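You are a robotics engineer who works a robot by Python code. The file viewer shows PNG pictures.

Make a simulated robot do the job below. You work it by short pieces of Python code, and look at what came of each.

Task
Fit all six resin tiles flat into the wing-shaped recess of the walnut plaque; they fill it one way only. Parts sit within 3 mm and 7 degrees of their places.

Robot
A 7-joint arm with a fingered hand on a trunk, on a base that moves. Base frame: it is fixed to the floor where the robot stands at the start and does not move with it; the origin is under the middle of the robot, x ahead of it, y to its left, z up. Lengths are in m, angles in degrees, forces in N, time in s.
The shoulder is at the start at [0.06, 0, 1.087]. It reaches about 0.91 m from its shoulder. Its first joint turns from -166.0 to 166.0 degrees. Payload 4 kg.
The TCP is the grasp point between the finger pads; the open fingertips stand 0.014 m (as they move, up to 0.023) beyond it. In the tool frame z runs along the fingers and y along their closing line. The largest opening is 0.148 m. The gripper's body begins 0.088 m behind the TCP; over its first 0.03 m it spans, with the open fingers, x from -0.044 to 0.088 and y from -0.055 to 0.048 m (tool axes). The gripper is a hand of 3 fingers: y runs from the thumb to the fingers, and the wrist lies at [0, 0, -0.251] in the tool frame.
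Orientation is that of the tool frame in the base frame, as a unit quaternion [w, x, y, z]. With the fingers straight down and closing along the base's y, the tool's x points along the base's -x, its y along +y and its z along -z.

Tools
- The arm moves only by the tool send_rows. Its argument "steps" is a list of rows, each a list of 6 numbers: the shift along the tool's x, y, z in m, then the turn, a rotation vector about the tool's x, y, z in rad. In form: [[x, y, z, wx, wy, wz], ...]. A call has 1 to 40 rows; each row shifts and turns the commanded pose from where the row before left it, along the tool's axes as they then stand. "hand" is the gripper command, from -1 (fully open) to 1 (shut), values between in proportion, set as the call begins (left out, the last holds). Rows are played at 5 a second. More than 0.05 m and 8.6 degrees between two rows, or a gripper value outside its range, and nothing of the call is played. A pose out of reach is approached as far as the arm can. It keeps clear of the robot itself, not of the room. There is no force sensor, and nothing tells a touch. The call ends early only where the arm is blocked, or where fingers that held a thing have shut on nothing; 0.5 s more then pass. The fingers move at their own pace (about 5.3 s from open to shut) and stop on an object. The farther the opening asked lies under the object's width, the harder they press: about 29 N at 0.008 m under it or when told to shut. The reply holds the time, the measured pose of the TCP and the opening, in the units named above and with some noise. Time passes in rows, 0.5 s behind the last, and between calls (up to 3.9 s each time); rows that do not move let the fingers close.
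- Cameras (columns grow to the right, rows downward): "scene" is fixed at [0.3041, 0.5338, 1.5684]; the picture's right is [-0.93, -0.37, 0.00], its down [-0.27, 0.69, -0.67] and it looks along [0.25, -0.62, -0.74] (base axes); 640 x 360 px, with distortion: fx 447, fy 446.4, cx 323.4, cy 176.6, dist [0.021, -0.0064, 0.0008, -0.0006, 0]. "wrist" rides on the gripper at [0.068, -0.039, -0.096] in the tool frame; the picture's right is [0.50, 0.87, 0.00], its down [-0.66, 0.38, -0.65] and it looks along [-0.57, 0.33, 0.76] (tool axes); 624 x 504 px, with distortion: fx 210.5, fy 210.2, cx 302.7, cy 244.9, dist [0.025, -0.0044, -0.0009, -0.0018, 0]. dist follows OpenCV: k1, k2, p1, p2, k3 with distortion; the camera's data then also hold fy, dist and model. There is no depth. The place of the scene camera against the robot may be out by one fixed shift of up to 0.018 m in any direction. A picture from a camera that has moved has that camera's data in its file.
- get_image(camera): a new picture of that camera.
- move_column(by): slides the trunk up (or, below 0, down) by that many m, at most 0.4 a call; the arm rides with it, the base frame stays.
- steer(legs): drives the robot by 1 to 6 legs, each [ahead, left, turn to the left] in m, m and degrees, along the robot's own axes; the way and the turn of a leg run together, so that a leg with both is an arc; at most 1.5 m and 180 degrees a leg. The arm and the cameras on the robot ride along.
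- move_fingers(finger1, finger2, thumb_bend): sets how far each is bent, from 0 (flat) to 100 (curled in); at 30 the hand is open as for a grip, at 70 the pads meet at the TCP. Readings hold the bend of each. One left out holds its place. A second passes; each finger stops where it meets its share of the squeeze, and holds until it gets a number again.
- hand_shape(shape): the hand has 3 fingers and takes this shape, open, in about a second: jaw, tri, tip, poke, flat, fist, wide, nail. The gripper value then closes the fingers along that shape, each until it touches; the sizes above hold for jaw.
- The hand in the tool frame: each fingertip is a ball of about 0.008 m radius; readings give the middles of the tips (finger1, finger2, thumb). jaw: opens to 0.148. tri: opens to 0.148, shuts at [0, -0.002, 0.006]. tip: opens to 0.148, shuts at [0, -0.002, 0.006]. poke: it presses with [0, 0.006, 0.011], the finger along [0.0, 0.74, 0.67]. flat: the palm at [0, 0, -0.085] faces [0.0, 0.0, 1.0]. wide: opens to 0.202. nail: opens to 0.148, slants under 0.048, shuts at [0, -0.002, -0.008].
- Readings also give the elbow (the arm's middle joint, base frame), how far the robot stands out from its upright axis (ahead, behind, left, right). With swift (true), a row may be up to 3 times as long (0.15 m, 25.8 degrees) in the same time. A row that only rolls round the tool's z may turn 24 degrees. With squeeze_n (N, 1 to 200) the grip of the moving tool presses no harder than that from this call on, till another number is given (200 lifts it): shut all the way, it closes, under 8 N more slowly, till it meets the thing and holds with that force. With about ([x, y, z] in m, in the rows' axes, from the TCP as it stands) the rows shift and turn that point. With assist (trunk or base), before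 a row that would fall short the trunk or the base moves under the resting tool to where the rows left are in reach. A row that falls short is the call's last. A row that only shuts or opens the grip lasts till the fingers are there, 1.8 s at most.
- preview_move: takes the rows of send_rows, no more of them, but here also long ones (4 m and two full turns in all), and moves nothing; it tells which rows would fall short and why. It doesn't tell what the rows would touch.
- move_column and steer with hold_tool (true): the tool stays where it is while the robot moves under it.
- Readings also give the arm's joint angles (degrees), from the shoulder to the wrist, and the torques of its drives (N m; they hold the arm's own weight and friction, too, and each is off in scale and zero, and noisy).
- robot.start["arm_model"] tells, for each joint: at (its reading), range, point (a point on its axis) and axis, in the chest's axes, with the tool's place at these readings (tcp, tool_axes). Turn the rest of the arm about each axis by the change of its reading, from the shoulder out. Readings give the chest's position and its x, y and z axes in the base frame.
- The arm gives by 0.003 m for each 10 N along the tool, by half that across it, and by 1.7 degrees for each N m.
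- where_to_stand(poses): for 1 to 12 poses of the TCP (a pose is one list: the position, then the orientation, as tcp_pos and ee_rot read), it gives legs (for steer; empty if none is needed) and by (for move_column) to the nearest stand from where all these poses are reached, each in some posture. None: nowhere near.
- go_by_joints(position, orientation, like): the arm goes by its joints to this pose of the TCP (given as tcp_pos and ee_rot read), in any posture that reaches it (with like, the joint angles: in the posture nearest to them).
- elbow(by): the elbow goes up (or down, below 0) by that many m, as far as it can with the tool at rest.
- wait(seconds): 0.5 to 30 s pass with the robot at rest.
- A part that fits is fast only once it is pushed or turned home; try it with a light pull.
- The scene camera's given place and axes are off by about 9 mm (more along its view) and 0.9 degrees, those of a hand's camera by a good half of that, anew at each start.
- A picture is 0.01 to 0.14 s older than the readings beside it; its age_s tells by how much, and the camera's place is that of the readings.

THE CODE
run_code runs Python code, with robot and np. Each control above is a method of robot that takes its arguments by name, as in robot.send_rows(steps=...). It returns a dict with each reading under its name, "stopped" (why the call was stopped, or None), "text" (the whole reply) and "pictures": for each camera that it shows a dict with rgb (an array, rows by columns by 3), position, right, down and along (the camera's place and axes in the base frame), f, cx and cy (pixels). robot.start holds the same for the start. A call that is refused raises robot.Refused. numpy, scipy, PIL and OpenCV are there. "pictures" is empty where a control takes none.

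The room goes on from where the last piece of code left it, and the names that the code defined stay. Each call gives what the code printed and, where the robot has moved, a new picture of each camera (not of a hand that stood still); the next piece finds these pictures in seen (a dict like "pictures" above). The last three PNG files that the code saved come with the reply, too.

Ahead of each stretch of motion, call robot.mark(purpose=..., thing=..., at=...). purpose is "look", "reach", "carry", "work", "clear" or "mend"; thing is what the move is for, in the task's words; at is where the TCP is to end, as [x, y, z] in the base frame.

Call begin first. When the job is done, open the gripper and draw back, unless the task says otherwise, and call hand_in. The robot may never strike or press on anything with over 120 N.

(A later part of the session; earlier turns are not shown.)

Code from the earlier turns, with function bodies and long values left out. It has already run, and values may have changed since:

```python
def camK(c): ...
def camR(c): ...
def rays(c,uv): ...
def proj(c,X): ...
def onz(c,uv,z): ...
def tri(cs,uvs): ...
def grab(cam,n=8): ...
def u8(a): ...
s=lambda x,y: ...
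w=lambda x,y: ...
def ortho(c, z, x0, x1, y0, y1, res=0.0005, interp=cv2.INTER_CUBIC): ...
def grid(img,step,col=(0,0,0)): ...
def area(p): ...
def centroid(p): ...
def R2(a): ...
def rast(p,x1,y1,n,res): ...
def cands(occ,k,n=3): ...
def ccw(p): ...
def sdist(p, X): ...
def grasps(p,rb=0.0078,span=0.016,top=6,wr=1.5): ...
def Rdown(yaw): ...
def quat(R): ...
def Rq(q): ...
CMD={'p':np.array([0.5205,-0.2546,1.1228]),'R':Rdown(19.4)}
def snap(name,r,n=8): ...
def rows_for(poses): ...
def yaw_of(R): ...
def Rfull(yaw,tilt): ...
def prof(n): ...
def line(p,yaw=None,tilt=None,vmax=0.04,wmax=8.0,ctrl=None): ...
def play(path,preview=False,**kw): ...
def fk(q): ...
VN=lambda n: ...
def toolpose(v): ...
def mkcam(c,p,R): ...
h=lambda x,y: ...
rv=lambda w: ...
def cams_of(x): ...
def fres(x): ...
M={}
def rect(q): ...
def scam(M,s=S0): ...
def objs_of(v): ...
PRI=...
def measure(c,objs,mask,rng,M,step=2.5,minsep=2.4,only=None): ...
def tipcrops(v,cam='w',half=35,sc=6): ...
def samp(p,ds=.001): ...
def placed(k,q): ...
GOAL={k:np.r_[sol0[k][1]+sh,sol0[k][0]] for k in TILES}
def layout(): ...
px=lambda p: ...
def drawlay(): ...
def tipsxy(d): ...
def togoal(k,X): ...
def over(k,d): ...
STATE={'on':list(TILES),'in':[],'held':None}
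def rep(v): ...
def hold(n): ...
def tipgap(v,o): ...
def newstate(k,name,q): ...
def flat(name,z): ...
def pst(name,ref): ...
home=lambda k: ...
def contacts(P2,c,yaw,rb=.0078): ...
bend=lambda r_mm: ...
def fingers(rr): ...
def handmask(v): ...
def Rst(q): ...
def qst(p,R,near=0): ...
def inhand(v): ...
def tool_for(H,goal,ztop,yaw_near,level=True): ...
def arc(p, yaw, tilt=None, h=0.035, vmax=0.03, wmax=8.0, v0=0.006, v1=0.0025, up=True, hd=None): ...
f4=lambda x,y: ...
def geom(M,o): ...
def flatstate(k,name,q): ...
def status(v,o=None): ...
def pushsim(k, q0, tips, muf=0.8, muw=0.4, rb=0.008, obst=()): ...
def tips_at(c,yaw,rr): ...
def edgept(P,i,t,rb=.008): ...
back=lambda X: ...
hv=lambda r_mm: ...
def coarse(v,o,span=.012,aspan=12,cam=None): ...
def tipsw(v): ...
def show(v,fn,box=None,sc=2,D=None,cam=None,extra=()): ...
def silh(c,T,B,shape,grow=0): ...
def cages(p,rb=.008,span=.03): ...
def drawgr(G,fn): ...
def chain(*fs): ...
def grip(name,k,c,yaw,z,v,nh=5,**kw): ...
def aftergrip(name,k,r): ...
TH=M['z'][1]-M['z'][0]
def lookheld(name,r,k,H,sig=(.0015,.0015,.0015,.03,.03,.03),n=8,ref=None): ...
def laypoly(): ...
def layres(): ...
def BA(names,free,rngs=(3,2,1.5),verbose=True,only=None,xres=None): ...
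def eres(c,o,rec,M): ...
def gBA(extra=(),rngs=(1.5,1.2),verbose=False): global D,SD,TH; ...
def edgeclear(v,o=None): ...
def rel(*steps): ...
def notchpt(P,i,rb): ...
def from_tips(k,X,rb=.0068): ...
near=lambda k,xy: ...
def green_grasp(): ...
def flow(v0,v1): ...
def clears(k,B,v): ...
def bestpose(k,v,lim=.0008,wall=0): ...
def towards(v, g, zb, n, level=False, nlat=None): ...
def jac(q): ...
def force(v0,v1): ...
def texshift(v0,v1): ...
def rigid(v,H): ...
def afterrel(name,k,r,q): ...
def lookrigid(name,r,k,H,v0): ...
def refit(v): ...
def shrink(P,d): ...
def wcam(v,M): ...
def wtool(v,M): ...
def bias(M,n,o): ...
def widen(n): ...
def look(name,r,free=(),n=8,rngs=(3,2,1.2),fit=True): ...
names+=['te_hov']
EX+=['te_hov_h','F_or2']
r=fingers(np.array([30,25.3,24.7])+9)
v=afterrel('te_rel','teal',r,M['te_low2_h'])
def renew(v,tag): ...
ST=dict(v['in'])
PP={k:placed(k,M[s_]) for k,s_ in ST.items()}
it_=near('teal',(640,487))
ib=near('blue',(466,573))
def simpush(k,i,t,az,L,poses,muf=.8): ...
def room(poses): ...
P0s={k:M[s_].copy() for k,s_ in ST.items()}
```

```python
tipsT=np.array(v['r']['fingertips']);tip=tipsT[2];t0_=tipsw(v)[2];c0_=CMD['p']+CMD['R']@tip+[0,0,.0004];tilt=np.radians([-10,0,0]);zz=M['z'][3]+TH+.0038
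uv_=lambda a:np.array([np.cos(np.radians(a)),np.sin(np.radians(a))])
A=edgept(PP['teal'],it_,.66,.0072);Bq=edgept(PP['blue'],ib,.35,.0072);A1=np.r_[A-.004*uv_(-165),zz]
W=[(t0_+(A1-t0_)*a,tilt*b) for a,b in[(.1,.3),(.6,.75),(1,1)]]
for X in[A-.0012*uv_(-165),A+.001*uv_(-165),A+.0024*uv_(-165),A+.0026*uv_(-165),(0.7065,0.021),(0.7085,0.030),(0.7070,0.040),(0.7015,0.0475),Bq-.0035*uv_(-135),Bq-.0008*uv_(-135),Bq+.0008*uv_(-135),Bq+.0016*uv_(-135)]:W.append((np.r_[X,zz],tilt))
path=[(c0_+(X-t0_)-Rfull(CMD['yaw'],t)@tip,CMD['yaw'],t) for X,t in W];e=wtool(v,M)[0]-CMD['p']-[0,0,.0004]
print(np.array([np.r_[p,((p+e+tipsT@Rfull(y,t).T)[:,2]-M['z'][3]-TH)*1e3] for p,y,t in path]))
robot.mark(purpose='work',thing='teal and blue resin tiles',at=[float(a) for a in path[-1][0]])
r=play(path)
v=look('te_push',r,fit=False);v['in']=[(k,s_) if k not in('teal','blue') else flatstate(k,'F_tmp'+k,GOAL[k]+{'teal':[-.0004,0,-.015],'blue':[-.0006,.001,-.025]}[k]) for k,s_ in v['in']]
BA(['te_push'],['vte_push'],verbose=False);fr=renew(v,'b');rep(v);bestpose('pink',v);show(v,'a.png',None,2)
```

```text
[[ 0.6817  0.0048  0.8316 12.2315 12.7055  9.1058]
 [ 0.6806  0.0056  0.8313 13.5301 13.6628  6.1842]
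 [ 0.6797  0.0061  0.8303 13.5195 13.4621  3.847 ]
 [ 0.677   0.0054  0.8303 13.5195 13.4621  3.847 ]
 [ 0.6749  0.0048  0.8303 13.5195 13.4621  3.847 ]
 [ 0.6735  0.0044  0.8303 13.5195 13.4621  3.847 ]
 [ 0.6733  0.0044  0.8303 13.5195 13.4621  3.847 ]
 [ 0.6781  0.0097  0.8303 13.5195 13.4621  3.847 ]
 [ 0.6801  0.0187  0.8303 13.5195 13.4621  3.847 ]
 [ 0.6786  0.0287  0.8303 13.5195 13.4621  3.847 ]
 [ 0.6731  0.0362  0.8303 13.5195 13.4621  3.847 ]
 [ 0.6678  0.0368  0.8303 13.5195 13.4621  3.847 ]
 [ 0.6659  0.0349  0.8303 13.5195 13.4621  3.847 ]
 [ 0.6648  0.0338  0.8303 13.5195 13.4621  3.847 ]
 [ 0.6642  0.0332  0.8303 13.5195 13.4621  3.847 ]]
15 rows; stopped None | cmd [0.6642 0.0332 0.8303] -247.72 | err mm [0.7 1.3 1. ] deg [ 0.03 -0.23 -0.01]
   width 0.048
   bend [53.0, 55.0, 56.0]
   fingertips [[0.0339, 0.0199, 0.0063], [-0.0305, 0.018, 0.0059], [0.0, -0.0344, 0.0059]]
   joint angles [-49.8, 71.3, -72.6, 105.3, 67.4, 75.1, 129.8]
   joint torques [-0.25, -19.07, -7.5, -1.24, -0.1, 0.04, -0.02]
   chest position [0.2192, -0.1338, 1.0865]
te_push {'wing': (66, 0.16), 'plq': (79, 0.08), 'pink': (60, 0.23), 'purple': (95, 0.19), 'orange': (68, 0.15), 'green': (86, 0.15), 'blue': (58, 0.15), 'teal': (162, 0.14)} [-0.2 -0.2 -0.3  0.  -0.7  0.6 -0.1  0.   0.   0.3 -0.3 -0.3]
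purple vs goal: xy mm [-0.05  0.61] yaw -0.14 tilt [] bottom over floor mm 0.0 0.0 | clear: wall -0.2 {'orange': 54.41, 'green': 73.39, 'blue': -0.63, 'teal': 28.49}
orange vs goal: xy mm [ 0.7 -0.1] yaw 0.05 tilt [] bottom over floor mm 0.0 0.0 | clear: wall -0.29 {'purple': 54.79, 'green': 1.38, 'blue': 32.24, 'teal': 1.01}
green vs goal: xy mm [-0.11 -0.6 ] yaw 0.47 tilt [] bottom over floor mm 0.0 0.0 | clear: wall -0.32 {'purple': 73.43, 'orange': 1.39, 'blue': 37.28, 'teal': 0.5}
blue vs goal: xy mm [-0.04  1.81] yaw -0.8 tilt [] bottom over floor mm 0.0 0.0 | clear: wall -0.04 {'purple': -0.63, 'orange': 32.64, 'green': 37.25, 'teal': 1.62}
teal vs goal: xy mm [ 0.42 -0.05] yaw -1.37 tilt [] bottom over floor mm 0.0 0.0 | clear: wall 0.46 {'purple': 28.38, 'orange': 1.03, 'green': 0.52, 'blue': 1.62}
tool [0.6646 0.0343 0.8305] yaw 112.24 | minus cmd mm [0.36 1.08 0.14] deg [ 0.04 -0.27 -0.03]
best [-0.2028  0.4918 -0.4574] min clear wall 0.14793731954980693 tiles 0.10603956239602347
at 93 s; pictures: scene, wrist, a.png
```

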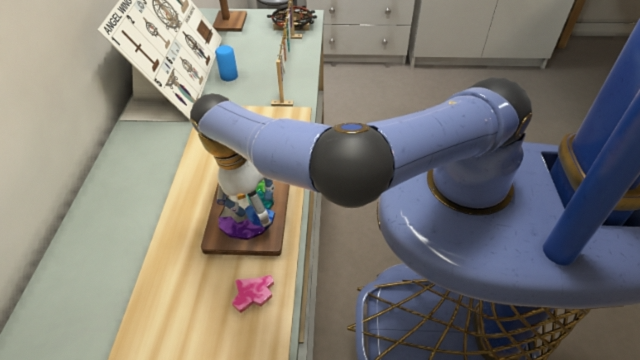

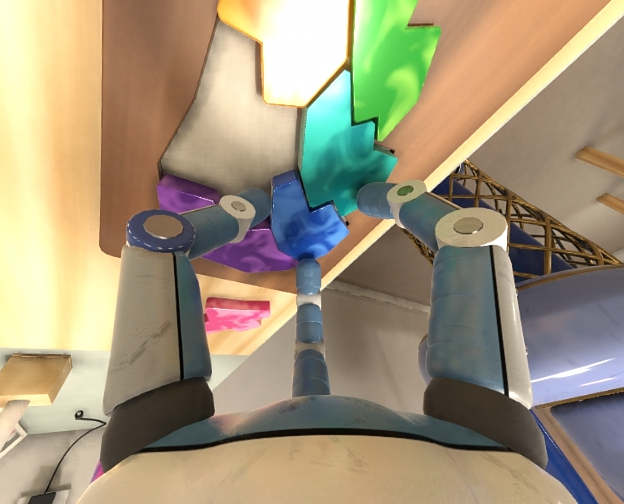

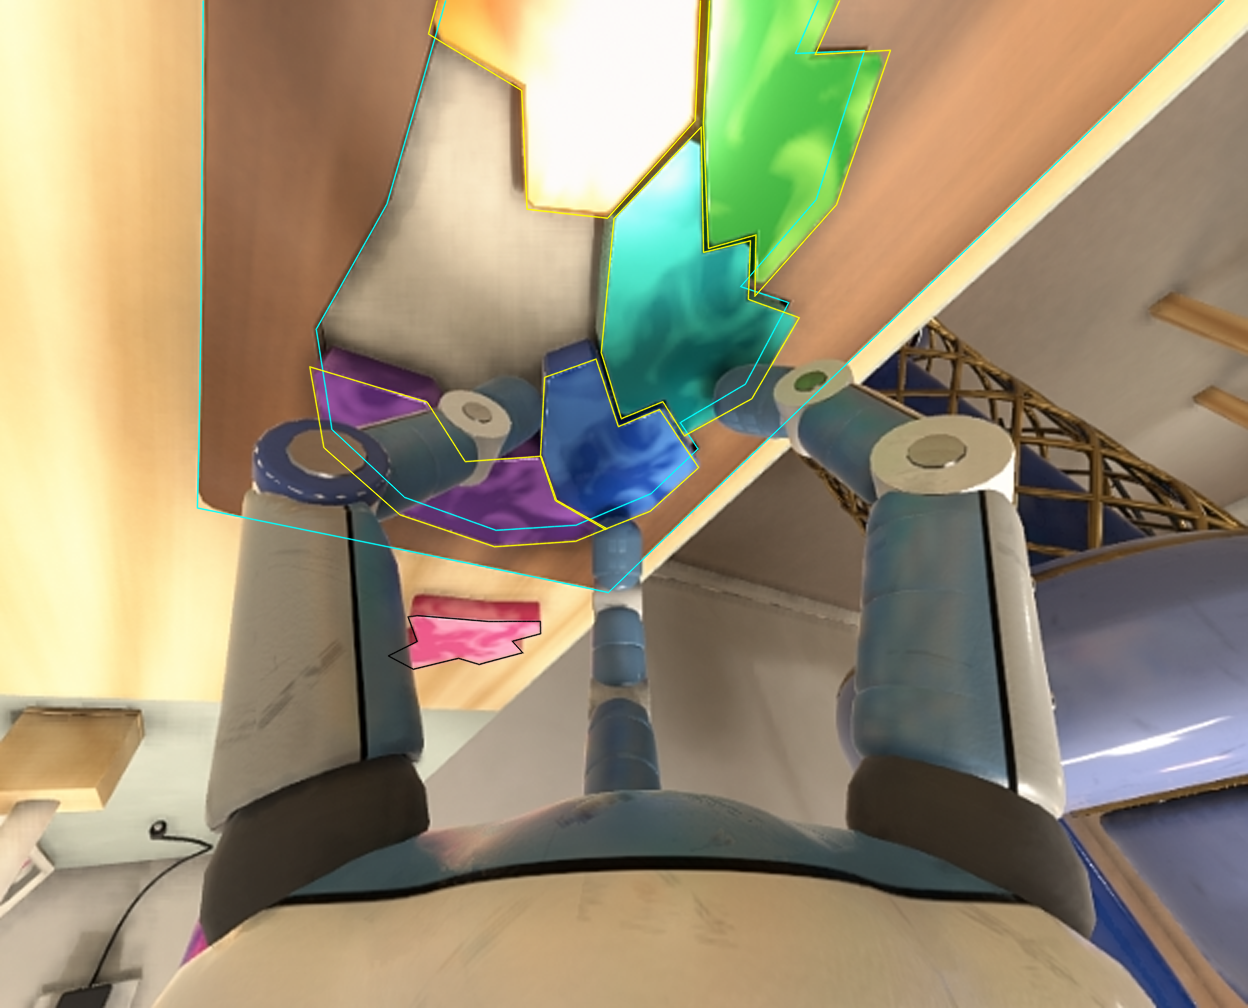

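```python
names+=['te_push'];EX+=fr;ST=dict(v['in']);ob=('blue',ST['blue']);tipgap(v,ob)
gap_=sdist(geom(M,ob)[0][:,:2],tipsw(v)[2,:2])[0][0]*1e3-7.0;L=gap_+1.6;print(L);u=uv_(-128)
robot.mark(purpose='work',thing='blue resin tile',at=[float(a) for a in CMD['p']+np.r_[u*L/1e3,0]])
r=play(rel(*[(*(u*L*a),0) for a in(.4,.4,.2)]))
v0=v;v=look('bl_push3',r,fit=False);v['in']=[(k,s_) if k!='blue' else flatstate(k,'F_tmp'+k,GOAL[k]+[-.0005,.0012,-.025]) for k,s_ in v['in']]
BA(['bl_push3'],['vbl_push3'],verbose=False);fr=renew(v,'c');rep(v);force(v0,v);bestpose('pink',v);show(v,'a.png',None,2)
```

```text
tip radii [39.3 35.4 34.4] tip centre to edge mm [21.2 -5.7  8.7] above top [12.2 12.2  3.3]
3.3027302519244928
3 rows; stopped None | cmd [0.6622 0.0306 0.8303] -247.72 | err mm [1.5 0.6 0.6] deg [ 0.03 -0.23 -0.01]
   width 0.0491
   bend [53.0, 55.0, 56.0]
   fingertips [[0.0339, 0.0199, 0.0063], [-0.0305, 0.018, 0.0059], [0.0, -0.0344, 0.0059]]
   joint angles [-49.9, 71.1, -72.7, 106.0, 67.3, 74.8, 129.1]
   joint torques [0.0, -18.17, -7.28, -1.06, -0.3, 0.14, 0.02]
   chest position [0.2192, -0.1337, 1.0865]
bl_push3 {'wing': (65, 0.19), 'plq': (81, 0.09), 'pink': (55, 0.22), 'purple': (96, 0.15), 'orange': (97, 0.27), 'green': (79, 0.12), 'blue': (59, 0.2), 'teal': (169, 0.22)} [-0.6  0.2 -0.1  0.9 -0.2 -0.5 -0.   0.   0.1  0.4 -0.1 -0.3]
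purple vs goal: xy mm [-0.08  0.61] yaw -0.0 tilt [] bottom over floor mm 0.0 0.0 | clear: wall -0.14 {'orange': 54.3, 'green': 73.27, 'blue': -0.65, 'teal': 28.6}
orange vs goal: xy mm [0.7  0.01] yaw -0.28 tilt [] bottom over floor mm 0.0 0.0 | clear: wall -0.46 {'purple': 54.67, 'green': 1.45, 'blue': 31.96, 'teal': 1.29}
green vs goal: xy mm [-0.15 -0.56] yaw 0.25 tilt [] bottom over floor mm 0.0 0.0 | clear: wall -0.23 {'purple': 73.31, 'orange': 1.45, 'blue': 36.52, 'teal': 0.22}
blue vs goal: xy mm [-0.12  1.45] yaw -1.42 tilt [] bottom over floor mm 0.0 0.0 | clear: wall -0.05 {'purple': -0.64, 'orange': 32.27, 'green': 36.5, 'teal': 1.19}
teal vs goal: xy mm [ 0.37 -0.19] yaw -1.49 tilt [] bottom over floor mm 0.0 0.0 | clear: wall 0.31 {'purple': 28.49, 'orange': 1.3, 'green': 0.24, 'blue': 1.19}
tool [0.6628 0.0314 0.8308] yaw 112.31 | minus cmd mm [0.58 0.78 0.47] deg [ 0.04 -0.27  0.04]
force on hand N [0.7 0.6 0.6]
best [-0.179   0.5483 -0.0387] min clear wall 0.2476341174180554 tiles 0.19410401312504333
at 94 s; pictures: scene, wrist, a.png
```

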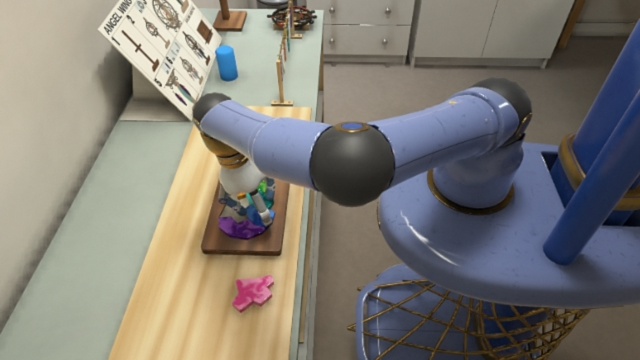

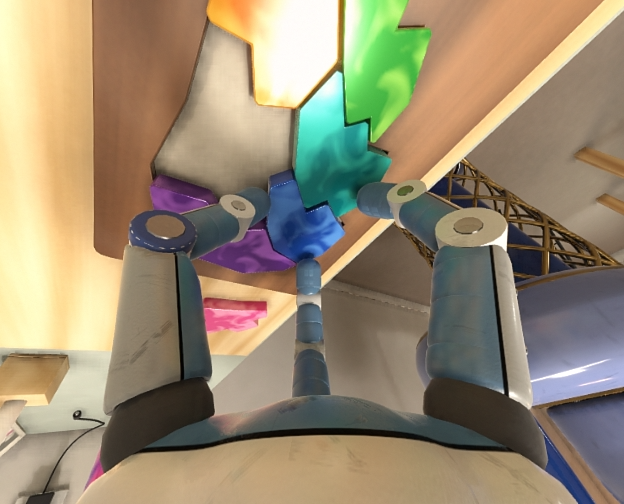

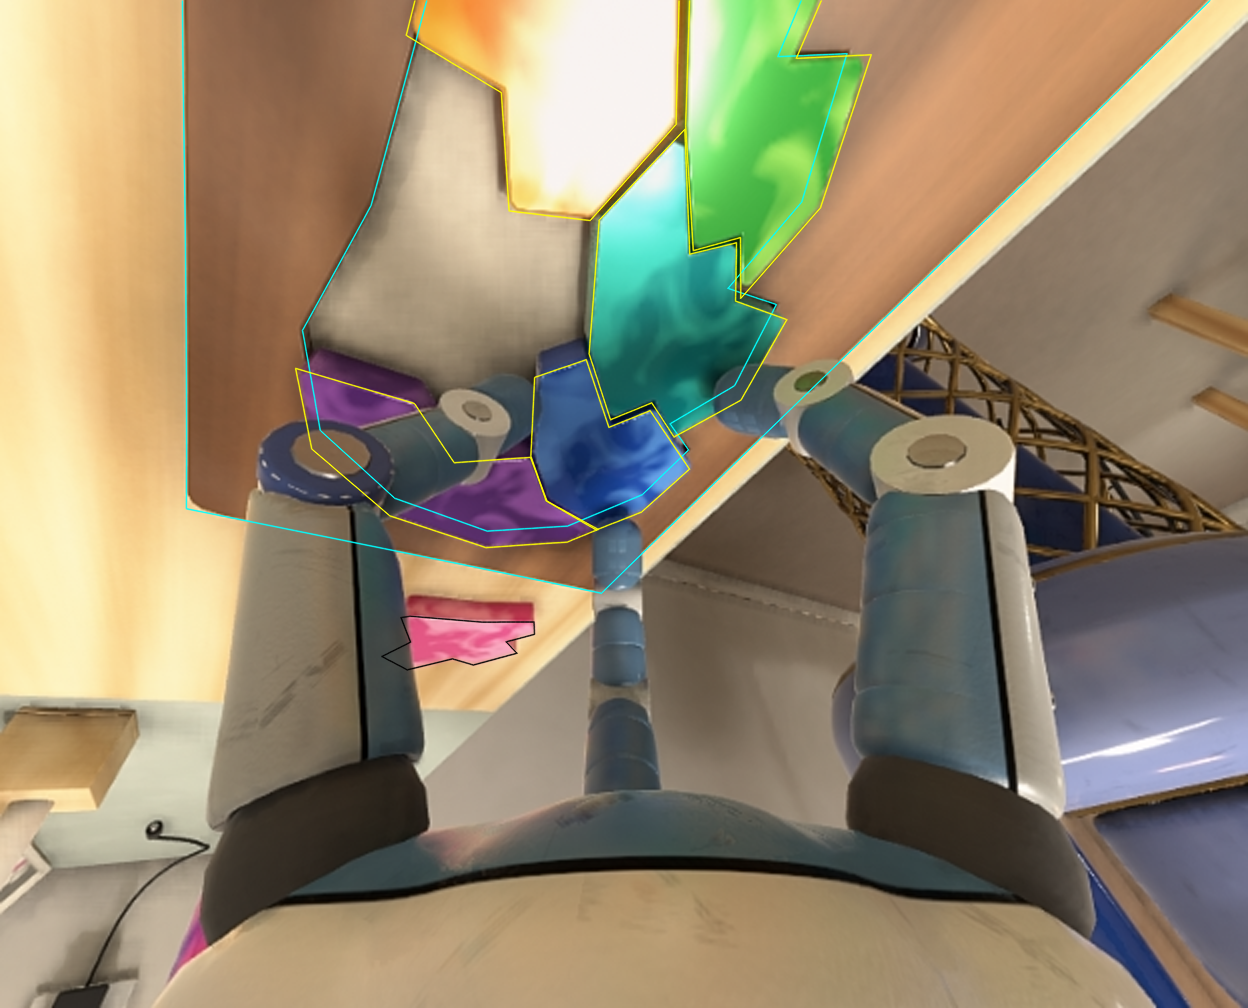

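```python
names+=['bl_push3'];EX+=fr
ds=cages(M['pink'],rb=.0065);drawgr({'pink':ds},'b.png');d=ds[0];assert abs(d['a']-32)<7
gp=np.r_[d['c'],0.8080];gy=d['a']-270
path=chain(lambda:rel((1.2,1.2,1.5)),lambda:arc(gp,gy,np.zeros(3),h=0.02,vmax=.035,v0=.007,v1=.0012))
txt=play(path,preview=True);print(txt);assert 'every row' in txt
print(sdist(rect(M['plq']),tips_at(gp,gy,.048))[0],sdist(M['pink'],tips_at(gp,gy,.048))[0])
robot.mark(purpose='reach',thing='pink resin tile',at=[float(a) for a in gp])
r=play(path,hand=hv(48))
v=look('pi_down',r);names.append('pi_down');gBA(EX);rep(v);tipgap(v,('pink','on'))
p,R=wtool(v,M);print(contacts(M['pink'],p[:2],yaw_of(R),.0065));d=cages(M['pink'],rb=.0065)[0];print(d)
show(v,'a.png',None,2)
```

```text
pink
   0 depth 2.14 32 [0.594  0.1875] [36.1 36.2 36.2] [-38   5  34] [0.41 0.27 0.32] [[('purple', -6)], [('teal', -6)], []] 
   1 depth 0.7 96 [0.6015 0.196 ] [43.2 43.4 43.2] [ 10  28 -12] [0.2  0.49 0.31] [[('purple', 3), ('blue', -2)], [('orange', -6)], [('purple', 7)]] 
every row is in reach
fingertips at the last pose, as now bent (base frame): [[0.595, 0.148, 0.803], [0.562, 0.205, 0.803], [0.623, 0.206, 0.803]]
[0.0348 0.1161 0.0909] [0.0162 0.0183 0.0159]
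15 rows; stopped None | cmd [0.594  0.1875 0.808 ] -238.0 | err mm [ 0.1 -0.5  0.9] deg [ 0.06  0.1  -0.05]
   width 0.0797
   bend [48.0, 49.0, 48.0]
   fingertips [[0.0418, 0.0235, 0.0066], [-0.041, 0.0248, 0.0049], [0.0002, -0.048, 0.0062]]
   joint angles [-73.2, 70.6, -70.1, 109.9, 77.2, 65.7, 137.0]
   joint torques [0.4, -17.49, -7.17, -1.39, 0.07, -0.06, -0.01]
   chest position [0.2192, -0.1348, 1.0858]
pi_down {'plq': (33, 0.18), 'pink': (180, 0.28)} [-0.4  0.2  0.  -0.6  0.3 -1.3  0.   0.   0.   0.   0.   0. ]
tool [0.5936 0.1874 0.8093] yaw 121.85 | minus cmd mm [-0.42 -0.1   1.25] deg [ 0.06  0.18 -0.15]
z [787.72 800.48 807.28 802.64]; he [-1.49 -1.03  0.37  2.14  2.07  5.88]; plq [700.52   1.89 343.11  79.9  130.06]; gap [0.45 0.85]; bev [0.64 0.17 0.38 0.21]; pbev [ 0.61  0.41  0.51  0.    0.83  0.44  0.39 -0.  ]; bias [ 0.07 -0.   -0.07  0.06 -0.05 -0.12]; layres 0.81
tool [0.5936 0.1874 0.8092] yaw 121.85 | minus cmd mm [-0.42 -0.17  1.21] deg [ 0.06  0.18 -0.15]
tip radii [48.  47.9 48. ] tip centre to edge mm [16.2 18.6 15.7] above top [2.1 4.  2.4]
[(36.5, 35), (35.8, 5), (36.4, -38)]
{'a': 32, 'c': array([0.5941, 0.1875]), 'r': array([0.036 , 0.0362, 0.0363]), 'depth': np.float64(0.002115258488244287), 'dev': array([-38,   5,  34]), 'w': array([0.4083, 0.2698, 0.3219])}
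at 97 s; pictures: scene, wrist, b.png, a.png
```

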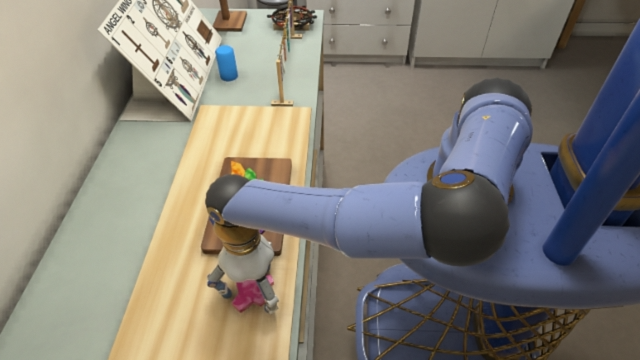

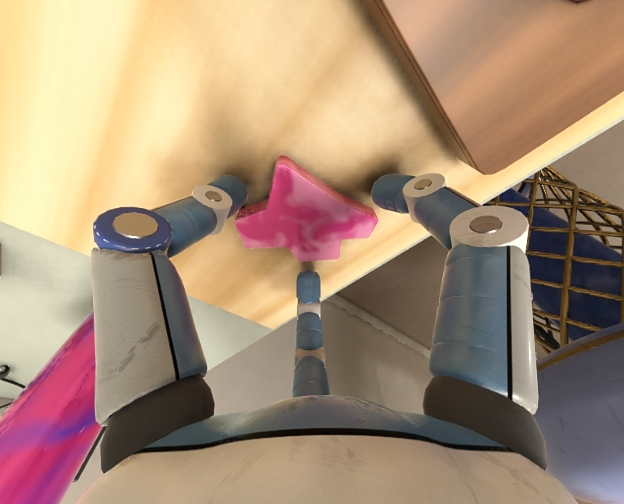

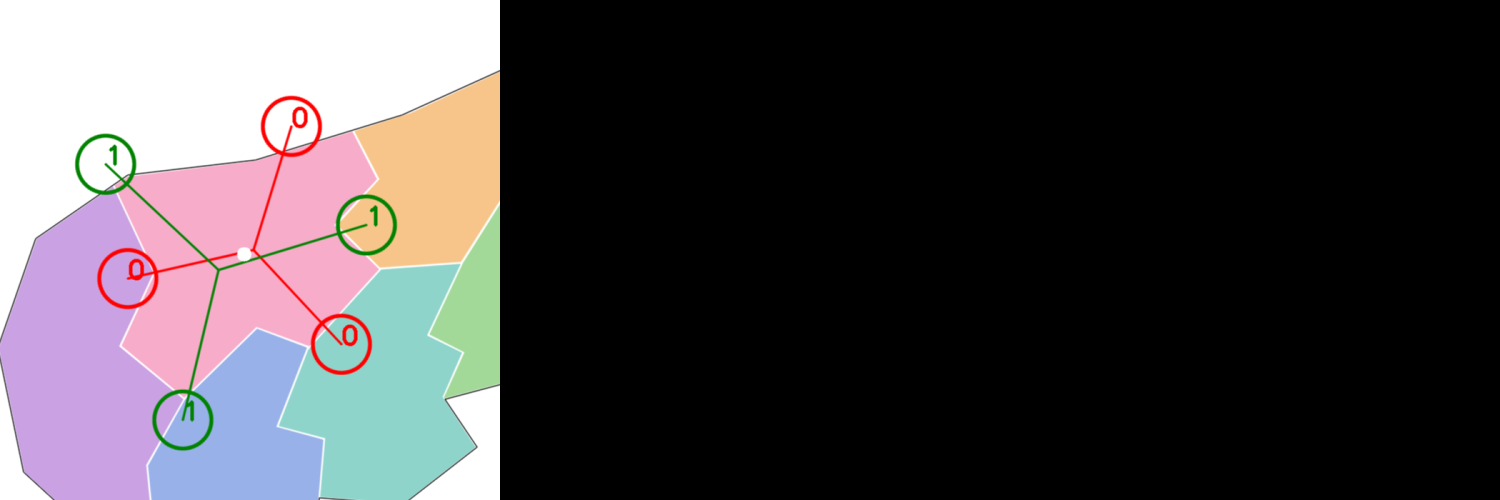

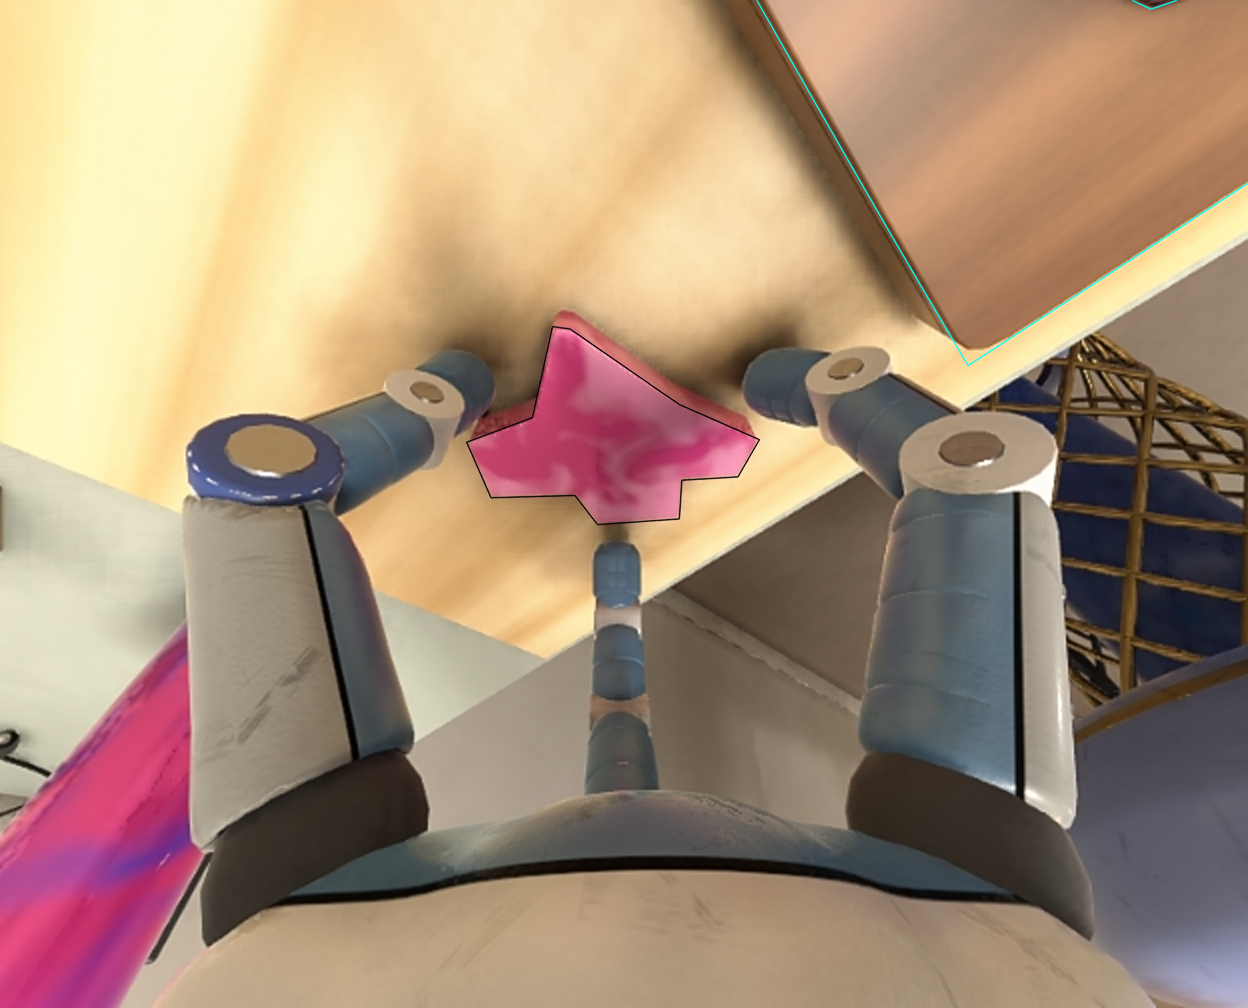

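```python
import inspect
robot.mark(purpose='reach',thing='pink resin tile',at=[0.5941,0.1875,0.8076])
v=grip('pi_grip','pink',d['c'],d['a']-270,0.8076,v,squeeze_n=8)
```

```text
shift [ 0.4373  0.1176 -1.612 ] 0.14595448480889672
7 rows; stopped None | cmd [0.5945 0.1877 0.8064] -237.85 | err mm [-1.1 -0.6  0.3] deg [ 0.06  0.1  -0.2 ]
   width 0.0541
   bend [56.0, 55.0, 56.0]
   fingertips [[0.03, 0.0168, 0.0072], [-0.0308, 0.018, 0.0062], [0.0001, -0.0331, 0.0059]]
   joint angles [-73.1, 70.7, -69.8, 109.9, 77.4, 65.5, 136.9]
   joint torques [0.12, -18.13, -7.67, -1.25, 0.0, -0.01, 0.01]
   chest position [0.2192, -0.1348, 1.0858]
pi_grip {'plq': (42, 0.44), 'pink': (109, 0.19)} [ 0.4 -0.9 -0.5 -0.2 -0.   0.1  0.   0.   0.   0.   0.   0. ]
tool [0.5938 0.1864 0.8066] yaw 121.94 | minus cmd mm [-0.64 -1.27  0.2 ] deg [ 0.11  0.19 -0.2 ]
pi_grip_h mm [-1.46 -1.12  0.25] deg [0.12 0.03 0.53]
tip radii [34.4 35.7 33.1] tip centre to edge mm [5.7 4.9 5.6] above top [-1.3 -0.3 -0.1]
at 99 s; pictures: scene, wrist, a.png
```

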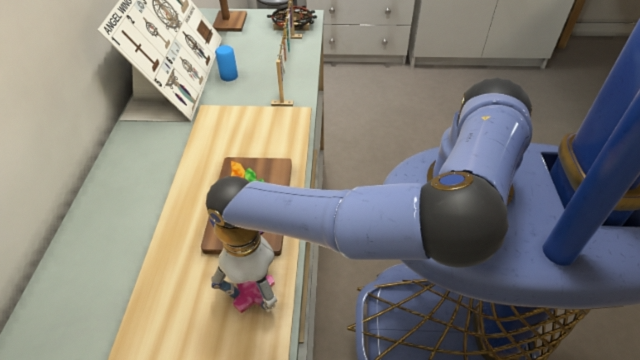

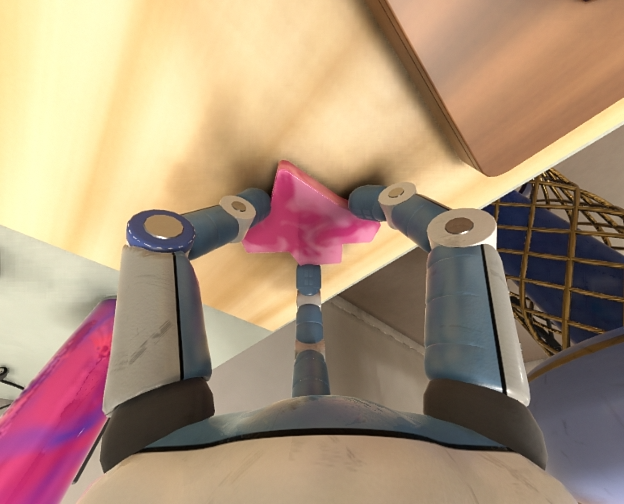

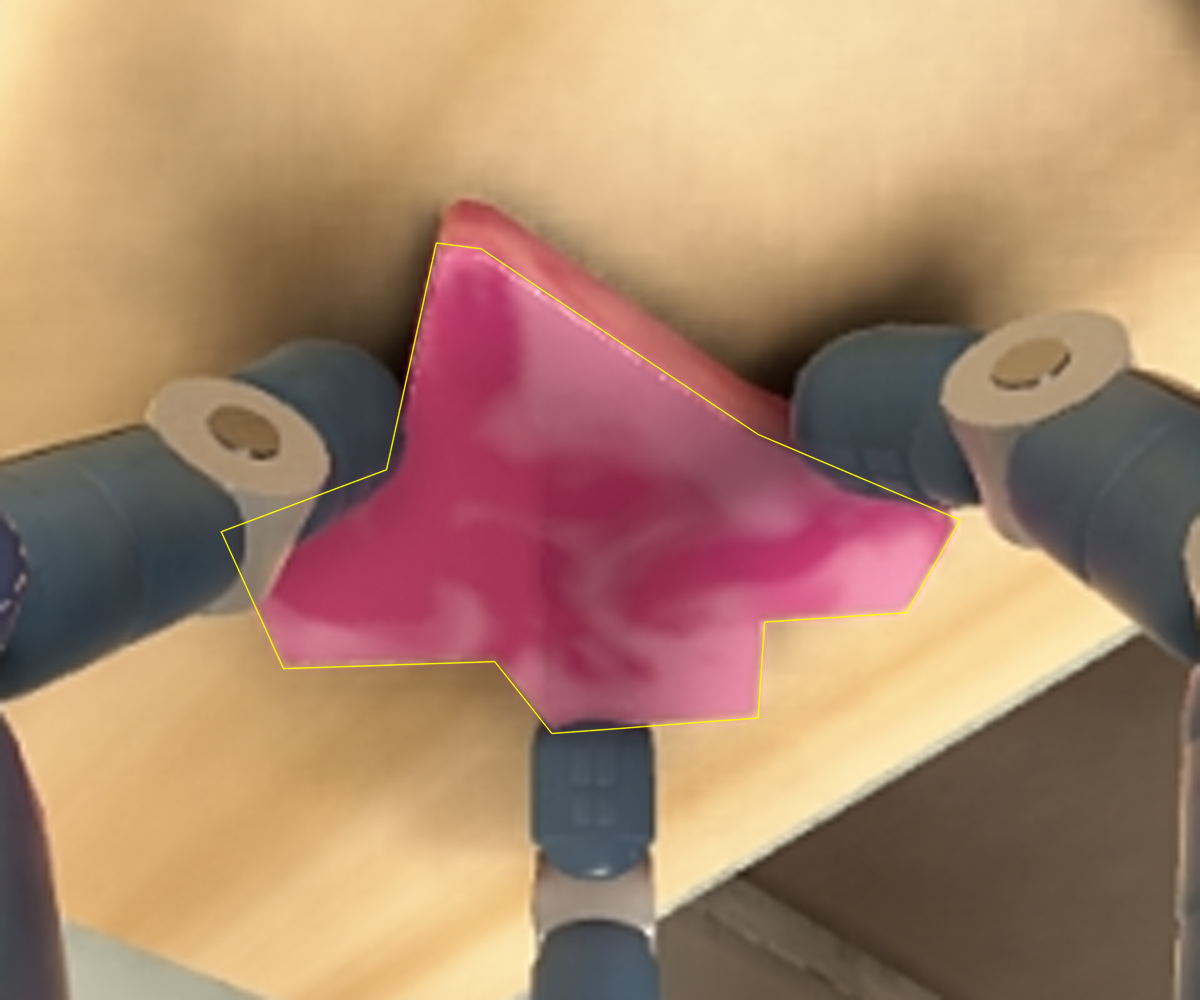

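```python
H0=inhand(v);g=bestpose('pink',v);tp,ty,tt=tool_for(H0,g,M['z'][3]+2*TH+0.003,-167,level=False);print(tp,ty,tt)
robot.mark(purpose='carry',thing='pink resin tile',at=[round(float(x),4) for x in tp])
r=play(rel((0,0,3),(0,0,5),(0,0,4)));v=lookheld('pi_up',r,'pink',H0)
```

```text
best [-0.2085  0.535  -0.0723] min clear wall 0.28957012138024574 tiles 0.23535301094074534
[0.718 0.035 0.837] -167.90473051230774 [0. 0. 0.]
3 rows; stopped None | cmd [0.5945 0.1877 0.8184] -237.85 | err mm [-2.5  0.6 -0.2] deg [ 0.06  0.1  -0.2 ]
   width 0.0541
   bend [56.0, 55.0, 56.0]
   fingertips [[0.03, 0.0168, 0.0072], [-0.0308, 0.018, 0.0062], [0.0002, -0.0339, 0.0059]]
   joint angles [-73.7, 69.4, -71.0, 110.1, 75.8, 66.2, 137.6]
   joint torques [0.34, -17.41, -7.83, -1.69, -0.05, 0.07, 0.05]
   chest position [0.2193, -0.1347, 1.0858]
pi_up {'plq': (43, 0.09), 'purple': (2, 0.11)} [ 0.1  0.1 -0.1  0.2  0.   0.2  0.   0.   0.   0.   0.   0. ]
tool [0.5926 0.1882 0.8191] yaw 121.93 | minus cmd mm [-1.87  0.52  0.67] deg [ 0.11  0.17 -0.22]
pi_up {'pink': (97, 0.2)} [ 0.1  0.1 -0.1  0.2  0.   0.2  0.   0.   0.   0.   0.   0. ]
slip: pi_up_h mm [-0.17 -0.   -0.04] deg [ 0.13 -0.52 -0.49]
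  sd [0.35 0.11 0.43 0.39 0.55 0.32]
tip radii [34.4 35.7 33.9] tip centre to edge mm [6.  4.7 6.4] above top [-1.2 -0.  -0.3]
pink vs goal: xy mm [-125.56  154.27] yaw -70.73 tilt [ 0.26 -0.51] bottom over floor mm -2.6 -1.9 | clear: wall -147.42 {'purple': 84.88, 'orange': 194.85, 'green': 196.3, 'blue': 102.31, 'teal': 152.0}
at 100 s; pictures: scene, wrist, a.png
```

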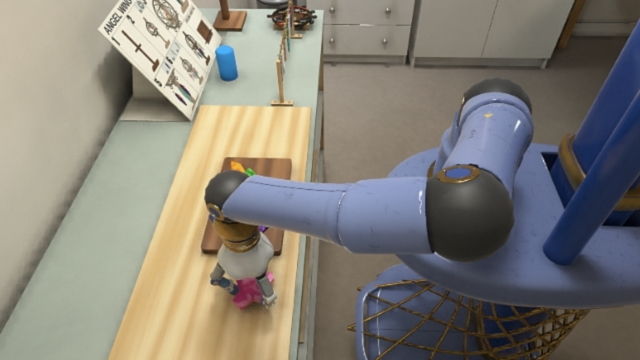

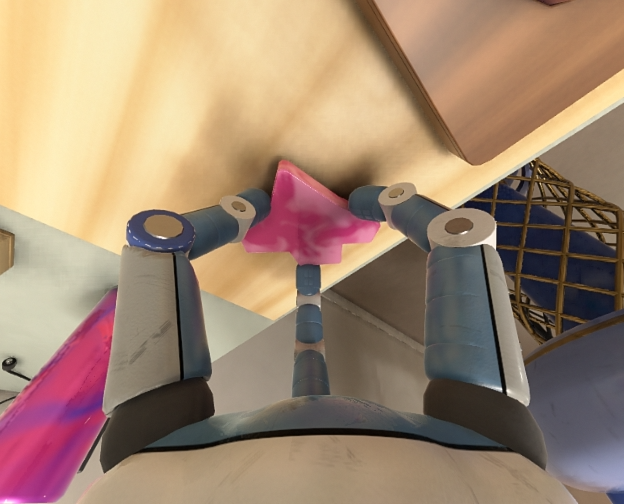

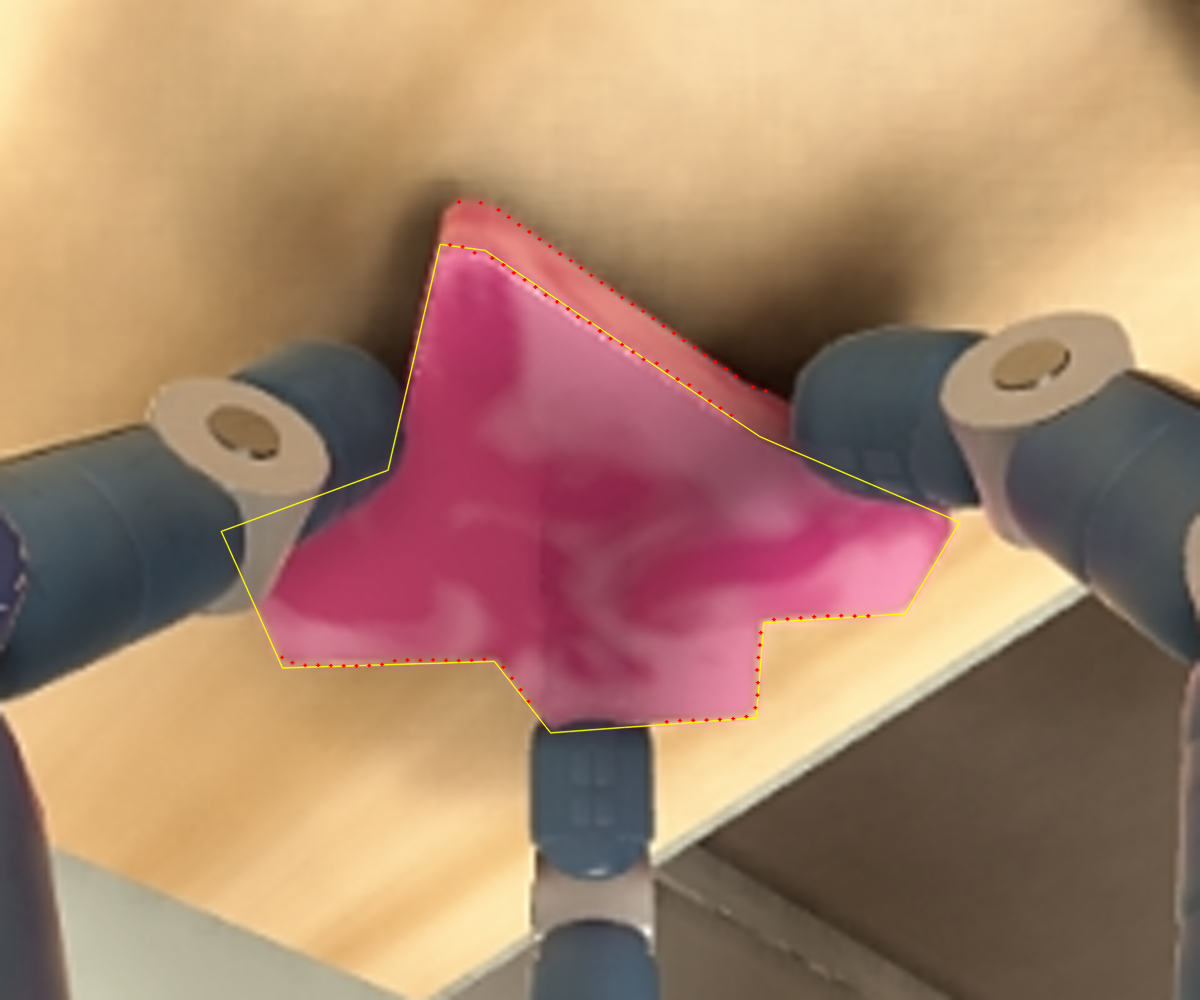

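```python
H=inhand(v);g=bestpose('pink',v);tp,ty,tt=tool_for(H,g,M['z'][3]+2*TH+0.003,-167,level=False);print(tp,ty,tt)
path=arc(tp,ty,h=0.012,v1=.0012,vmax=.025,wmax=8.4)
p,R=wtool(v,M);T,B=geom(M,v['held']);Bl=(B-p)@R
print([k for k in M.keys()][:30])
for P,y,t in path:
    Bw=P+Bl@Rfull(y,t).T;X=samp(Bw[:,:2])
    dt=min(sdist(geom(M,j)[0][:,:2],X)[0].min() for j in v['in'])
    try: dp=sdist(M['plq'].reshape(-1,2),X)[0].min()
    except Exception as e: dp=np.nan
    print(P.round(4),round(y,1),'bottom over plaque',round((Bw[:,2].min()-M['z'][2])*1e3,1),'over tiles',round((Bw[:,2].min()-M['z'][3]-TH)*1e3,1),'d tiles',round(dt*1e3,1),'d plq',round(dp*1e3,1))
print(play(path,preview=True))
```

```text
best [-0.2085  0.535  -0.0723] min clear wall 0.28957012138024574 tiles 0.23535301094074534
[0.7181 0.0352 0.8371] -167.41626517625733 [0. 0. 0.]
['purple', 'pink', 'teal', 'blue', 'orange', 'green', 'wing', 'z', 'he', 'S', 'vstart', 'vsteered', 'vin1', 'vin2', 'vin3', 'plq', 'bias', 'vpu_down', 'pu_t1', 'vpu_touch', 'vpu_pre', 'pu_g', 'vpu_grip', 'vpu_hov', 'pu_hov_h', 'bev', 'F_pu0', 'B_pu', 'F_pu1', 'vpu_p0']
[0.5945 0.1877 0.8266] -237.9 bottom over plaque 0.2 over tiles -7.9 d tiles 83.6 d plq nan
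[0.5945 0.1876 0.8394] -237.8 bottom over plaque 13.1 over tiles 4.9 d tiles 83.6 d plq nan
[0.6031 0.177  0.8484] -232.9 bottom over plaque 22.0 over tiles 13.9 d tiles 70.9 d plq nan
[0.6169 0.16   0.8491] -225.1 bottom over plaque 22.7 over tiles 14.6 d tiles 46.7 d plq nan
[0.6311 0.1424 0.8491] -217.0 bottom over plaque 22.7 over tiles 14.6 d tiles 19.5 d plq nan
[0.6454 0.1248 0.8491] -208.8 bottom over plaque 22.7 over tiles 14.6 d tiles -7.1 d plq nan
[0.6597 0.1073 0.8491] -200.7 bottom over plaque 22.7 over tiles 14.6 d tiles -18.3 d plq nan
[0.6735 0.0902 0.849 ] -192.8 bottom over plaque 22.6 over tiles 14.5 d tiles -15.3 d plq nan
[0.6857 0.0751 0.8486] -185.8 bottom over plaque 22.2 over tiles 14.1 d tiles -17.5 d plq nan
[0.6962 0.0622 0.8478] -179.9 bottom over plaque 21.4 over tiles 13.3 d tiles -18.0 d plq nan
[0.7048 0.0515 0.8468] -175.0 bottom over plaque 20.4 over tiles 12.3 d tiles -20.2 d plq nan
[0.7116 0.0432 0.8455] -171.1 bottom over plaque 19.1 over tiles 11.0 d tiles -9.8 d plq nan
[0.7167 0.037  0.8437] -168.2 bottom over plaque 17.3 over tiles 9.2 d tiles -1.7 d plq nan
[0.7181 0.0352 0.8396] -167.4 bottom over plaque 13.2 over tiles 5.1 d tiles 0.4 d plq nan
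[0.7181 0.0352 0.8371] -167.4 bottom over plaque 10.7 over tiles 2.6 d tiles 0.4 d plq nan
every row is in reach
fingertips at the last pose, as now bent (base frame): [[0.751, 0.025, 0.832], [0.692, 0.011, 0.832], [0.711, 0.069, 0.832]]
at 100 s; pictures: scene, wrist
```

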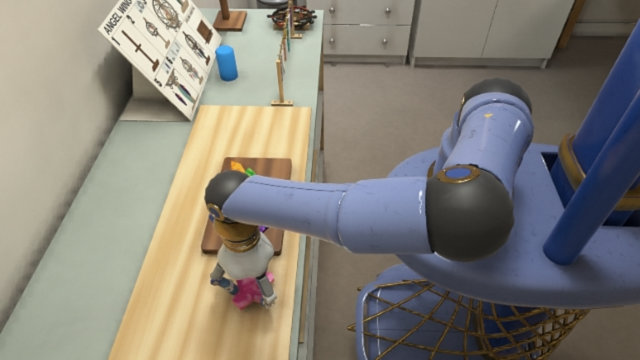

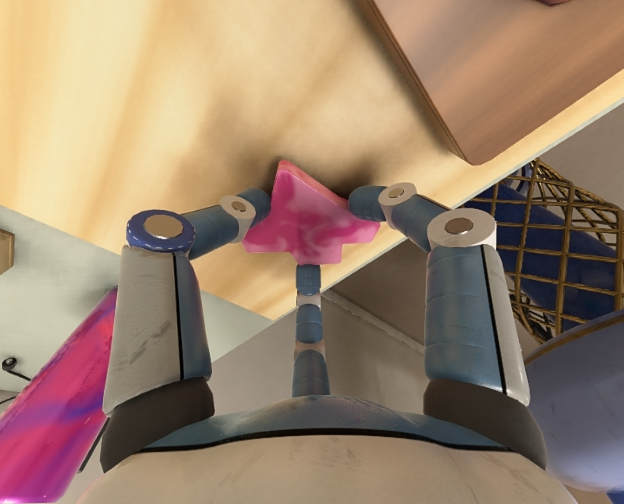

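```python
v_up=v
r=play(path);v=lookheld('pi_hov',r,'pink',H,sig=(.0015,.0015,.0007,.02,.02,.03));edgeclear(v);texshift(v_up,v)
```

```text
15 rows; stopped None | cmd [0.7181 0.0352 0.8371] -167.42 | err mm [-0.3  0.6  0.7] deg [-0.14  0.22 -0.3 ]
   width 0.0541
   bend [56.0, 55.0, 56.0]
   fingertips [[0.03, 0.0168, 0.0072], [-0.0327, 0.0182, 0.0062], [-0.0006, -0.0325, 0.0051]]
   joint angles [-43.7, 63.1, -65.2, 103.1, 66.2, 62.2, 49.7]
   joint torques [-0.25, -19.26, -7.22, -1.97, 0.09, -0.05, 0.02]
   chest position [0.2199, -0.1339, 1.0873]
pi_hov {'wing': (28, 0.35), 'plq': (86, 0.3), 'purple': (80, 0.47), 'orange': (26, 0.07), 'green': (68, 0.22), 'blue': (36, 0.56), 'teal': (44, 0.23)} [-0.7  0.  -0.2 -0.2 -0.2 -0.6 -0.   0.   0.2  0.6  0.1 -0.1]
tool [0.7174 0.0363 0.8371] yaw -167.73 | minus cmd mm [-0.65  1.15  0.04] deg [-0.09  0.1  -0.31]
pi_hov {'pink': (96, 0.14)} [-0.7  0.  -0.2 -0.2 -0.2 -0.6 -0.   0.   0.2  0.6  0.1 -0.1]
slip: pi_hov_h mm [-0.08 -0.27  0.17] deg [-0.01  0.06 -0.71]
  sd [0.13 0.29 0.37 0.43 0.39 0.29]
tip radii [34.4 37.4 32.5] tip centre to edge mm [6.4 6.2 4.8] above top [-1.4 -0.2  0.3]
pink vs goal: xy mm [-0.95  1.4 ] yaw -1.09 tilt [0.59 0.08] bottom over floor mm 15.6 16.4 | clear: wall 0.01 {'purple': -0.61, 'orange': -0.08, 'green': 22.51, 'blue': -0.37, 'teal': 1.19}
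  edges (other, outward azimuth, clearance at ends): [('purple', 141, -0.6, -0.2), ('purple', 65, -0.3, 0.1), ('purple', 115, -0.3, 0.3), ('blue', -137, 1.1, 1.3), ('blue', 159, -0.4, -0.3), ('teal', -133, 1.2, 1.4), ('orange', -45, 3.4, 3.2), ('orange', -134, 0.1, -0.1), ('orange', -62, 2.8, 2.6), ('wing', 16, 1.6, 1.1), ('wing', 6, 1.3, 0.6), ('wing', 33, 0.1, -0.0)]
texture shift px [0.13 0.35] rot deg 0.56 scale % -0.8
at 103 s; pictures: scene, wrist, a.png
```

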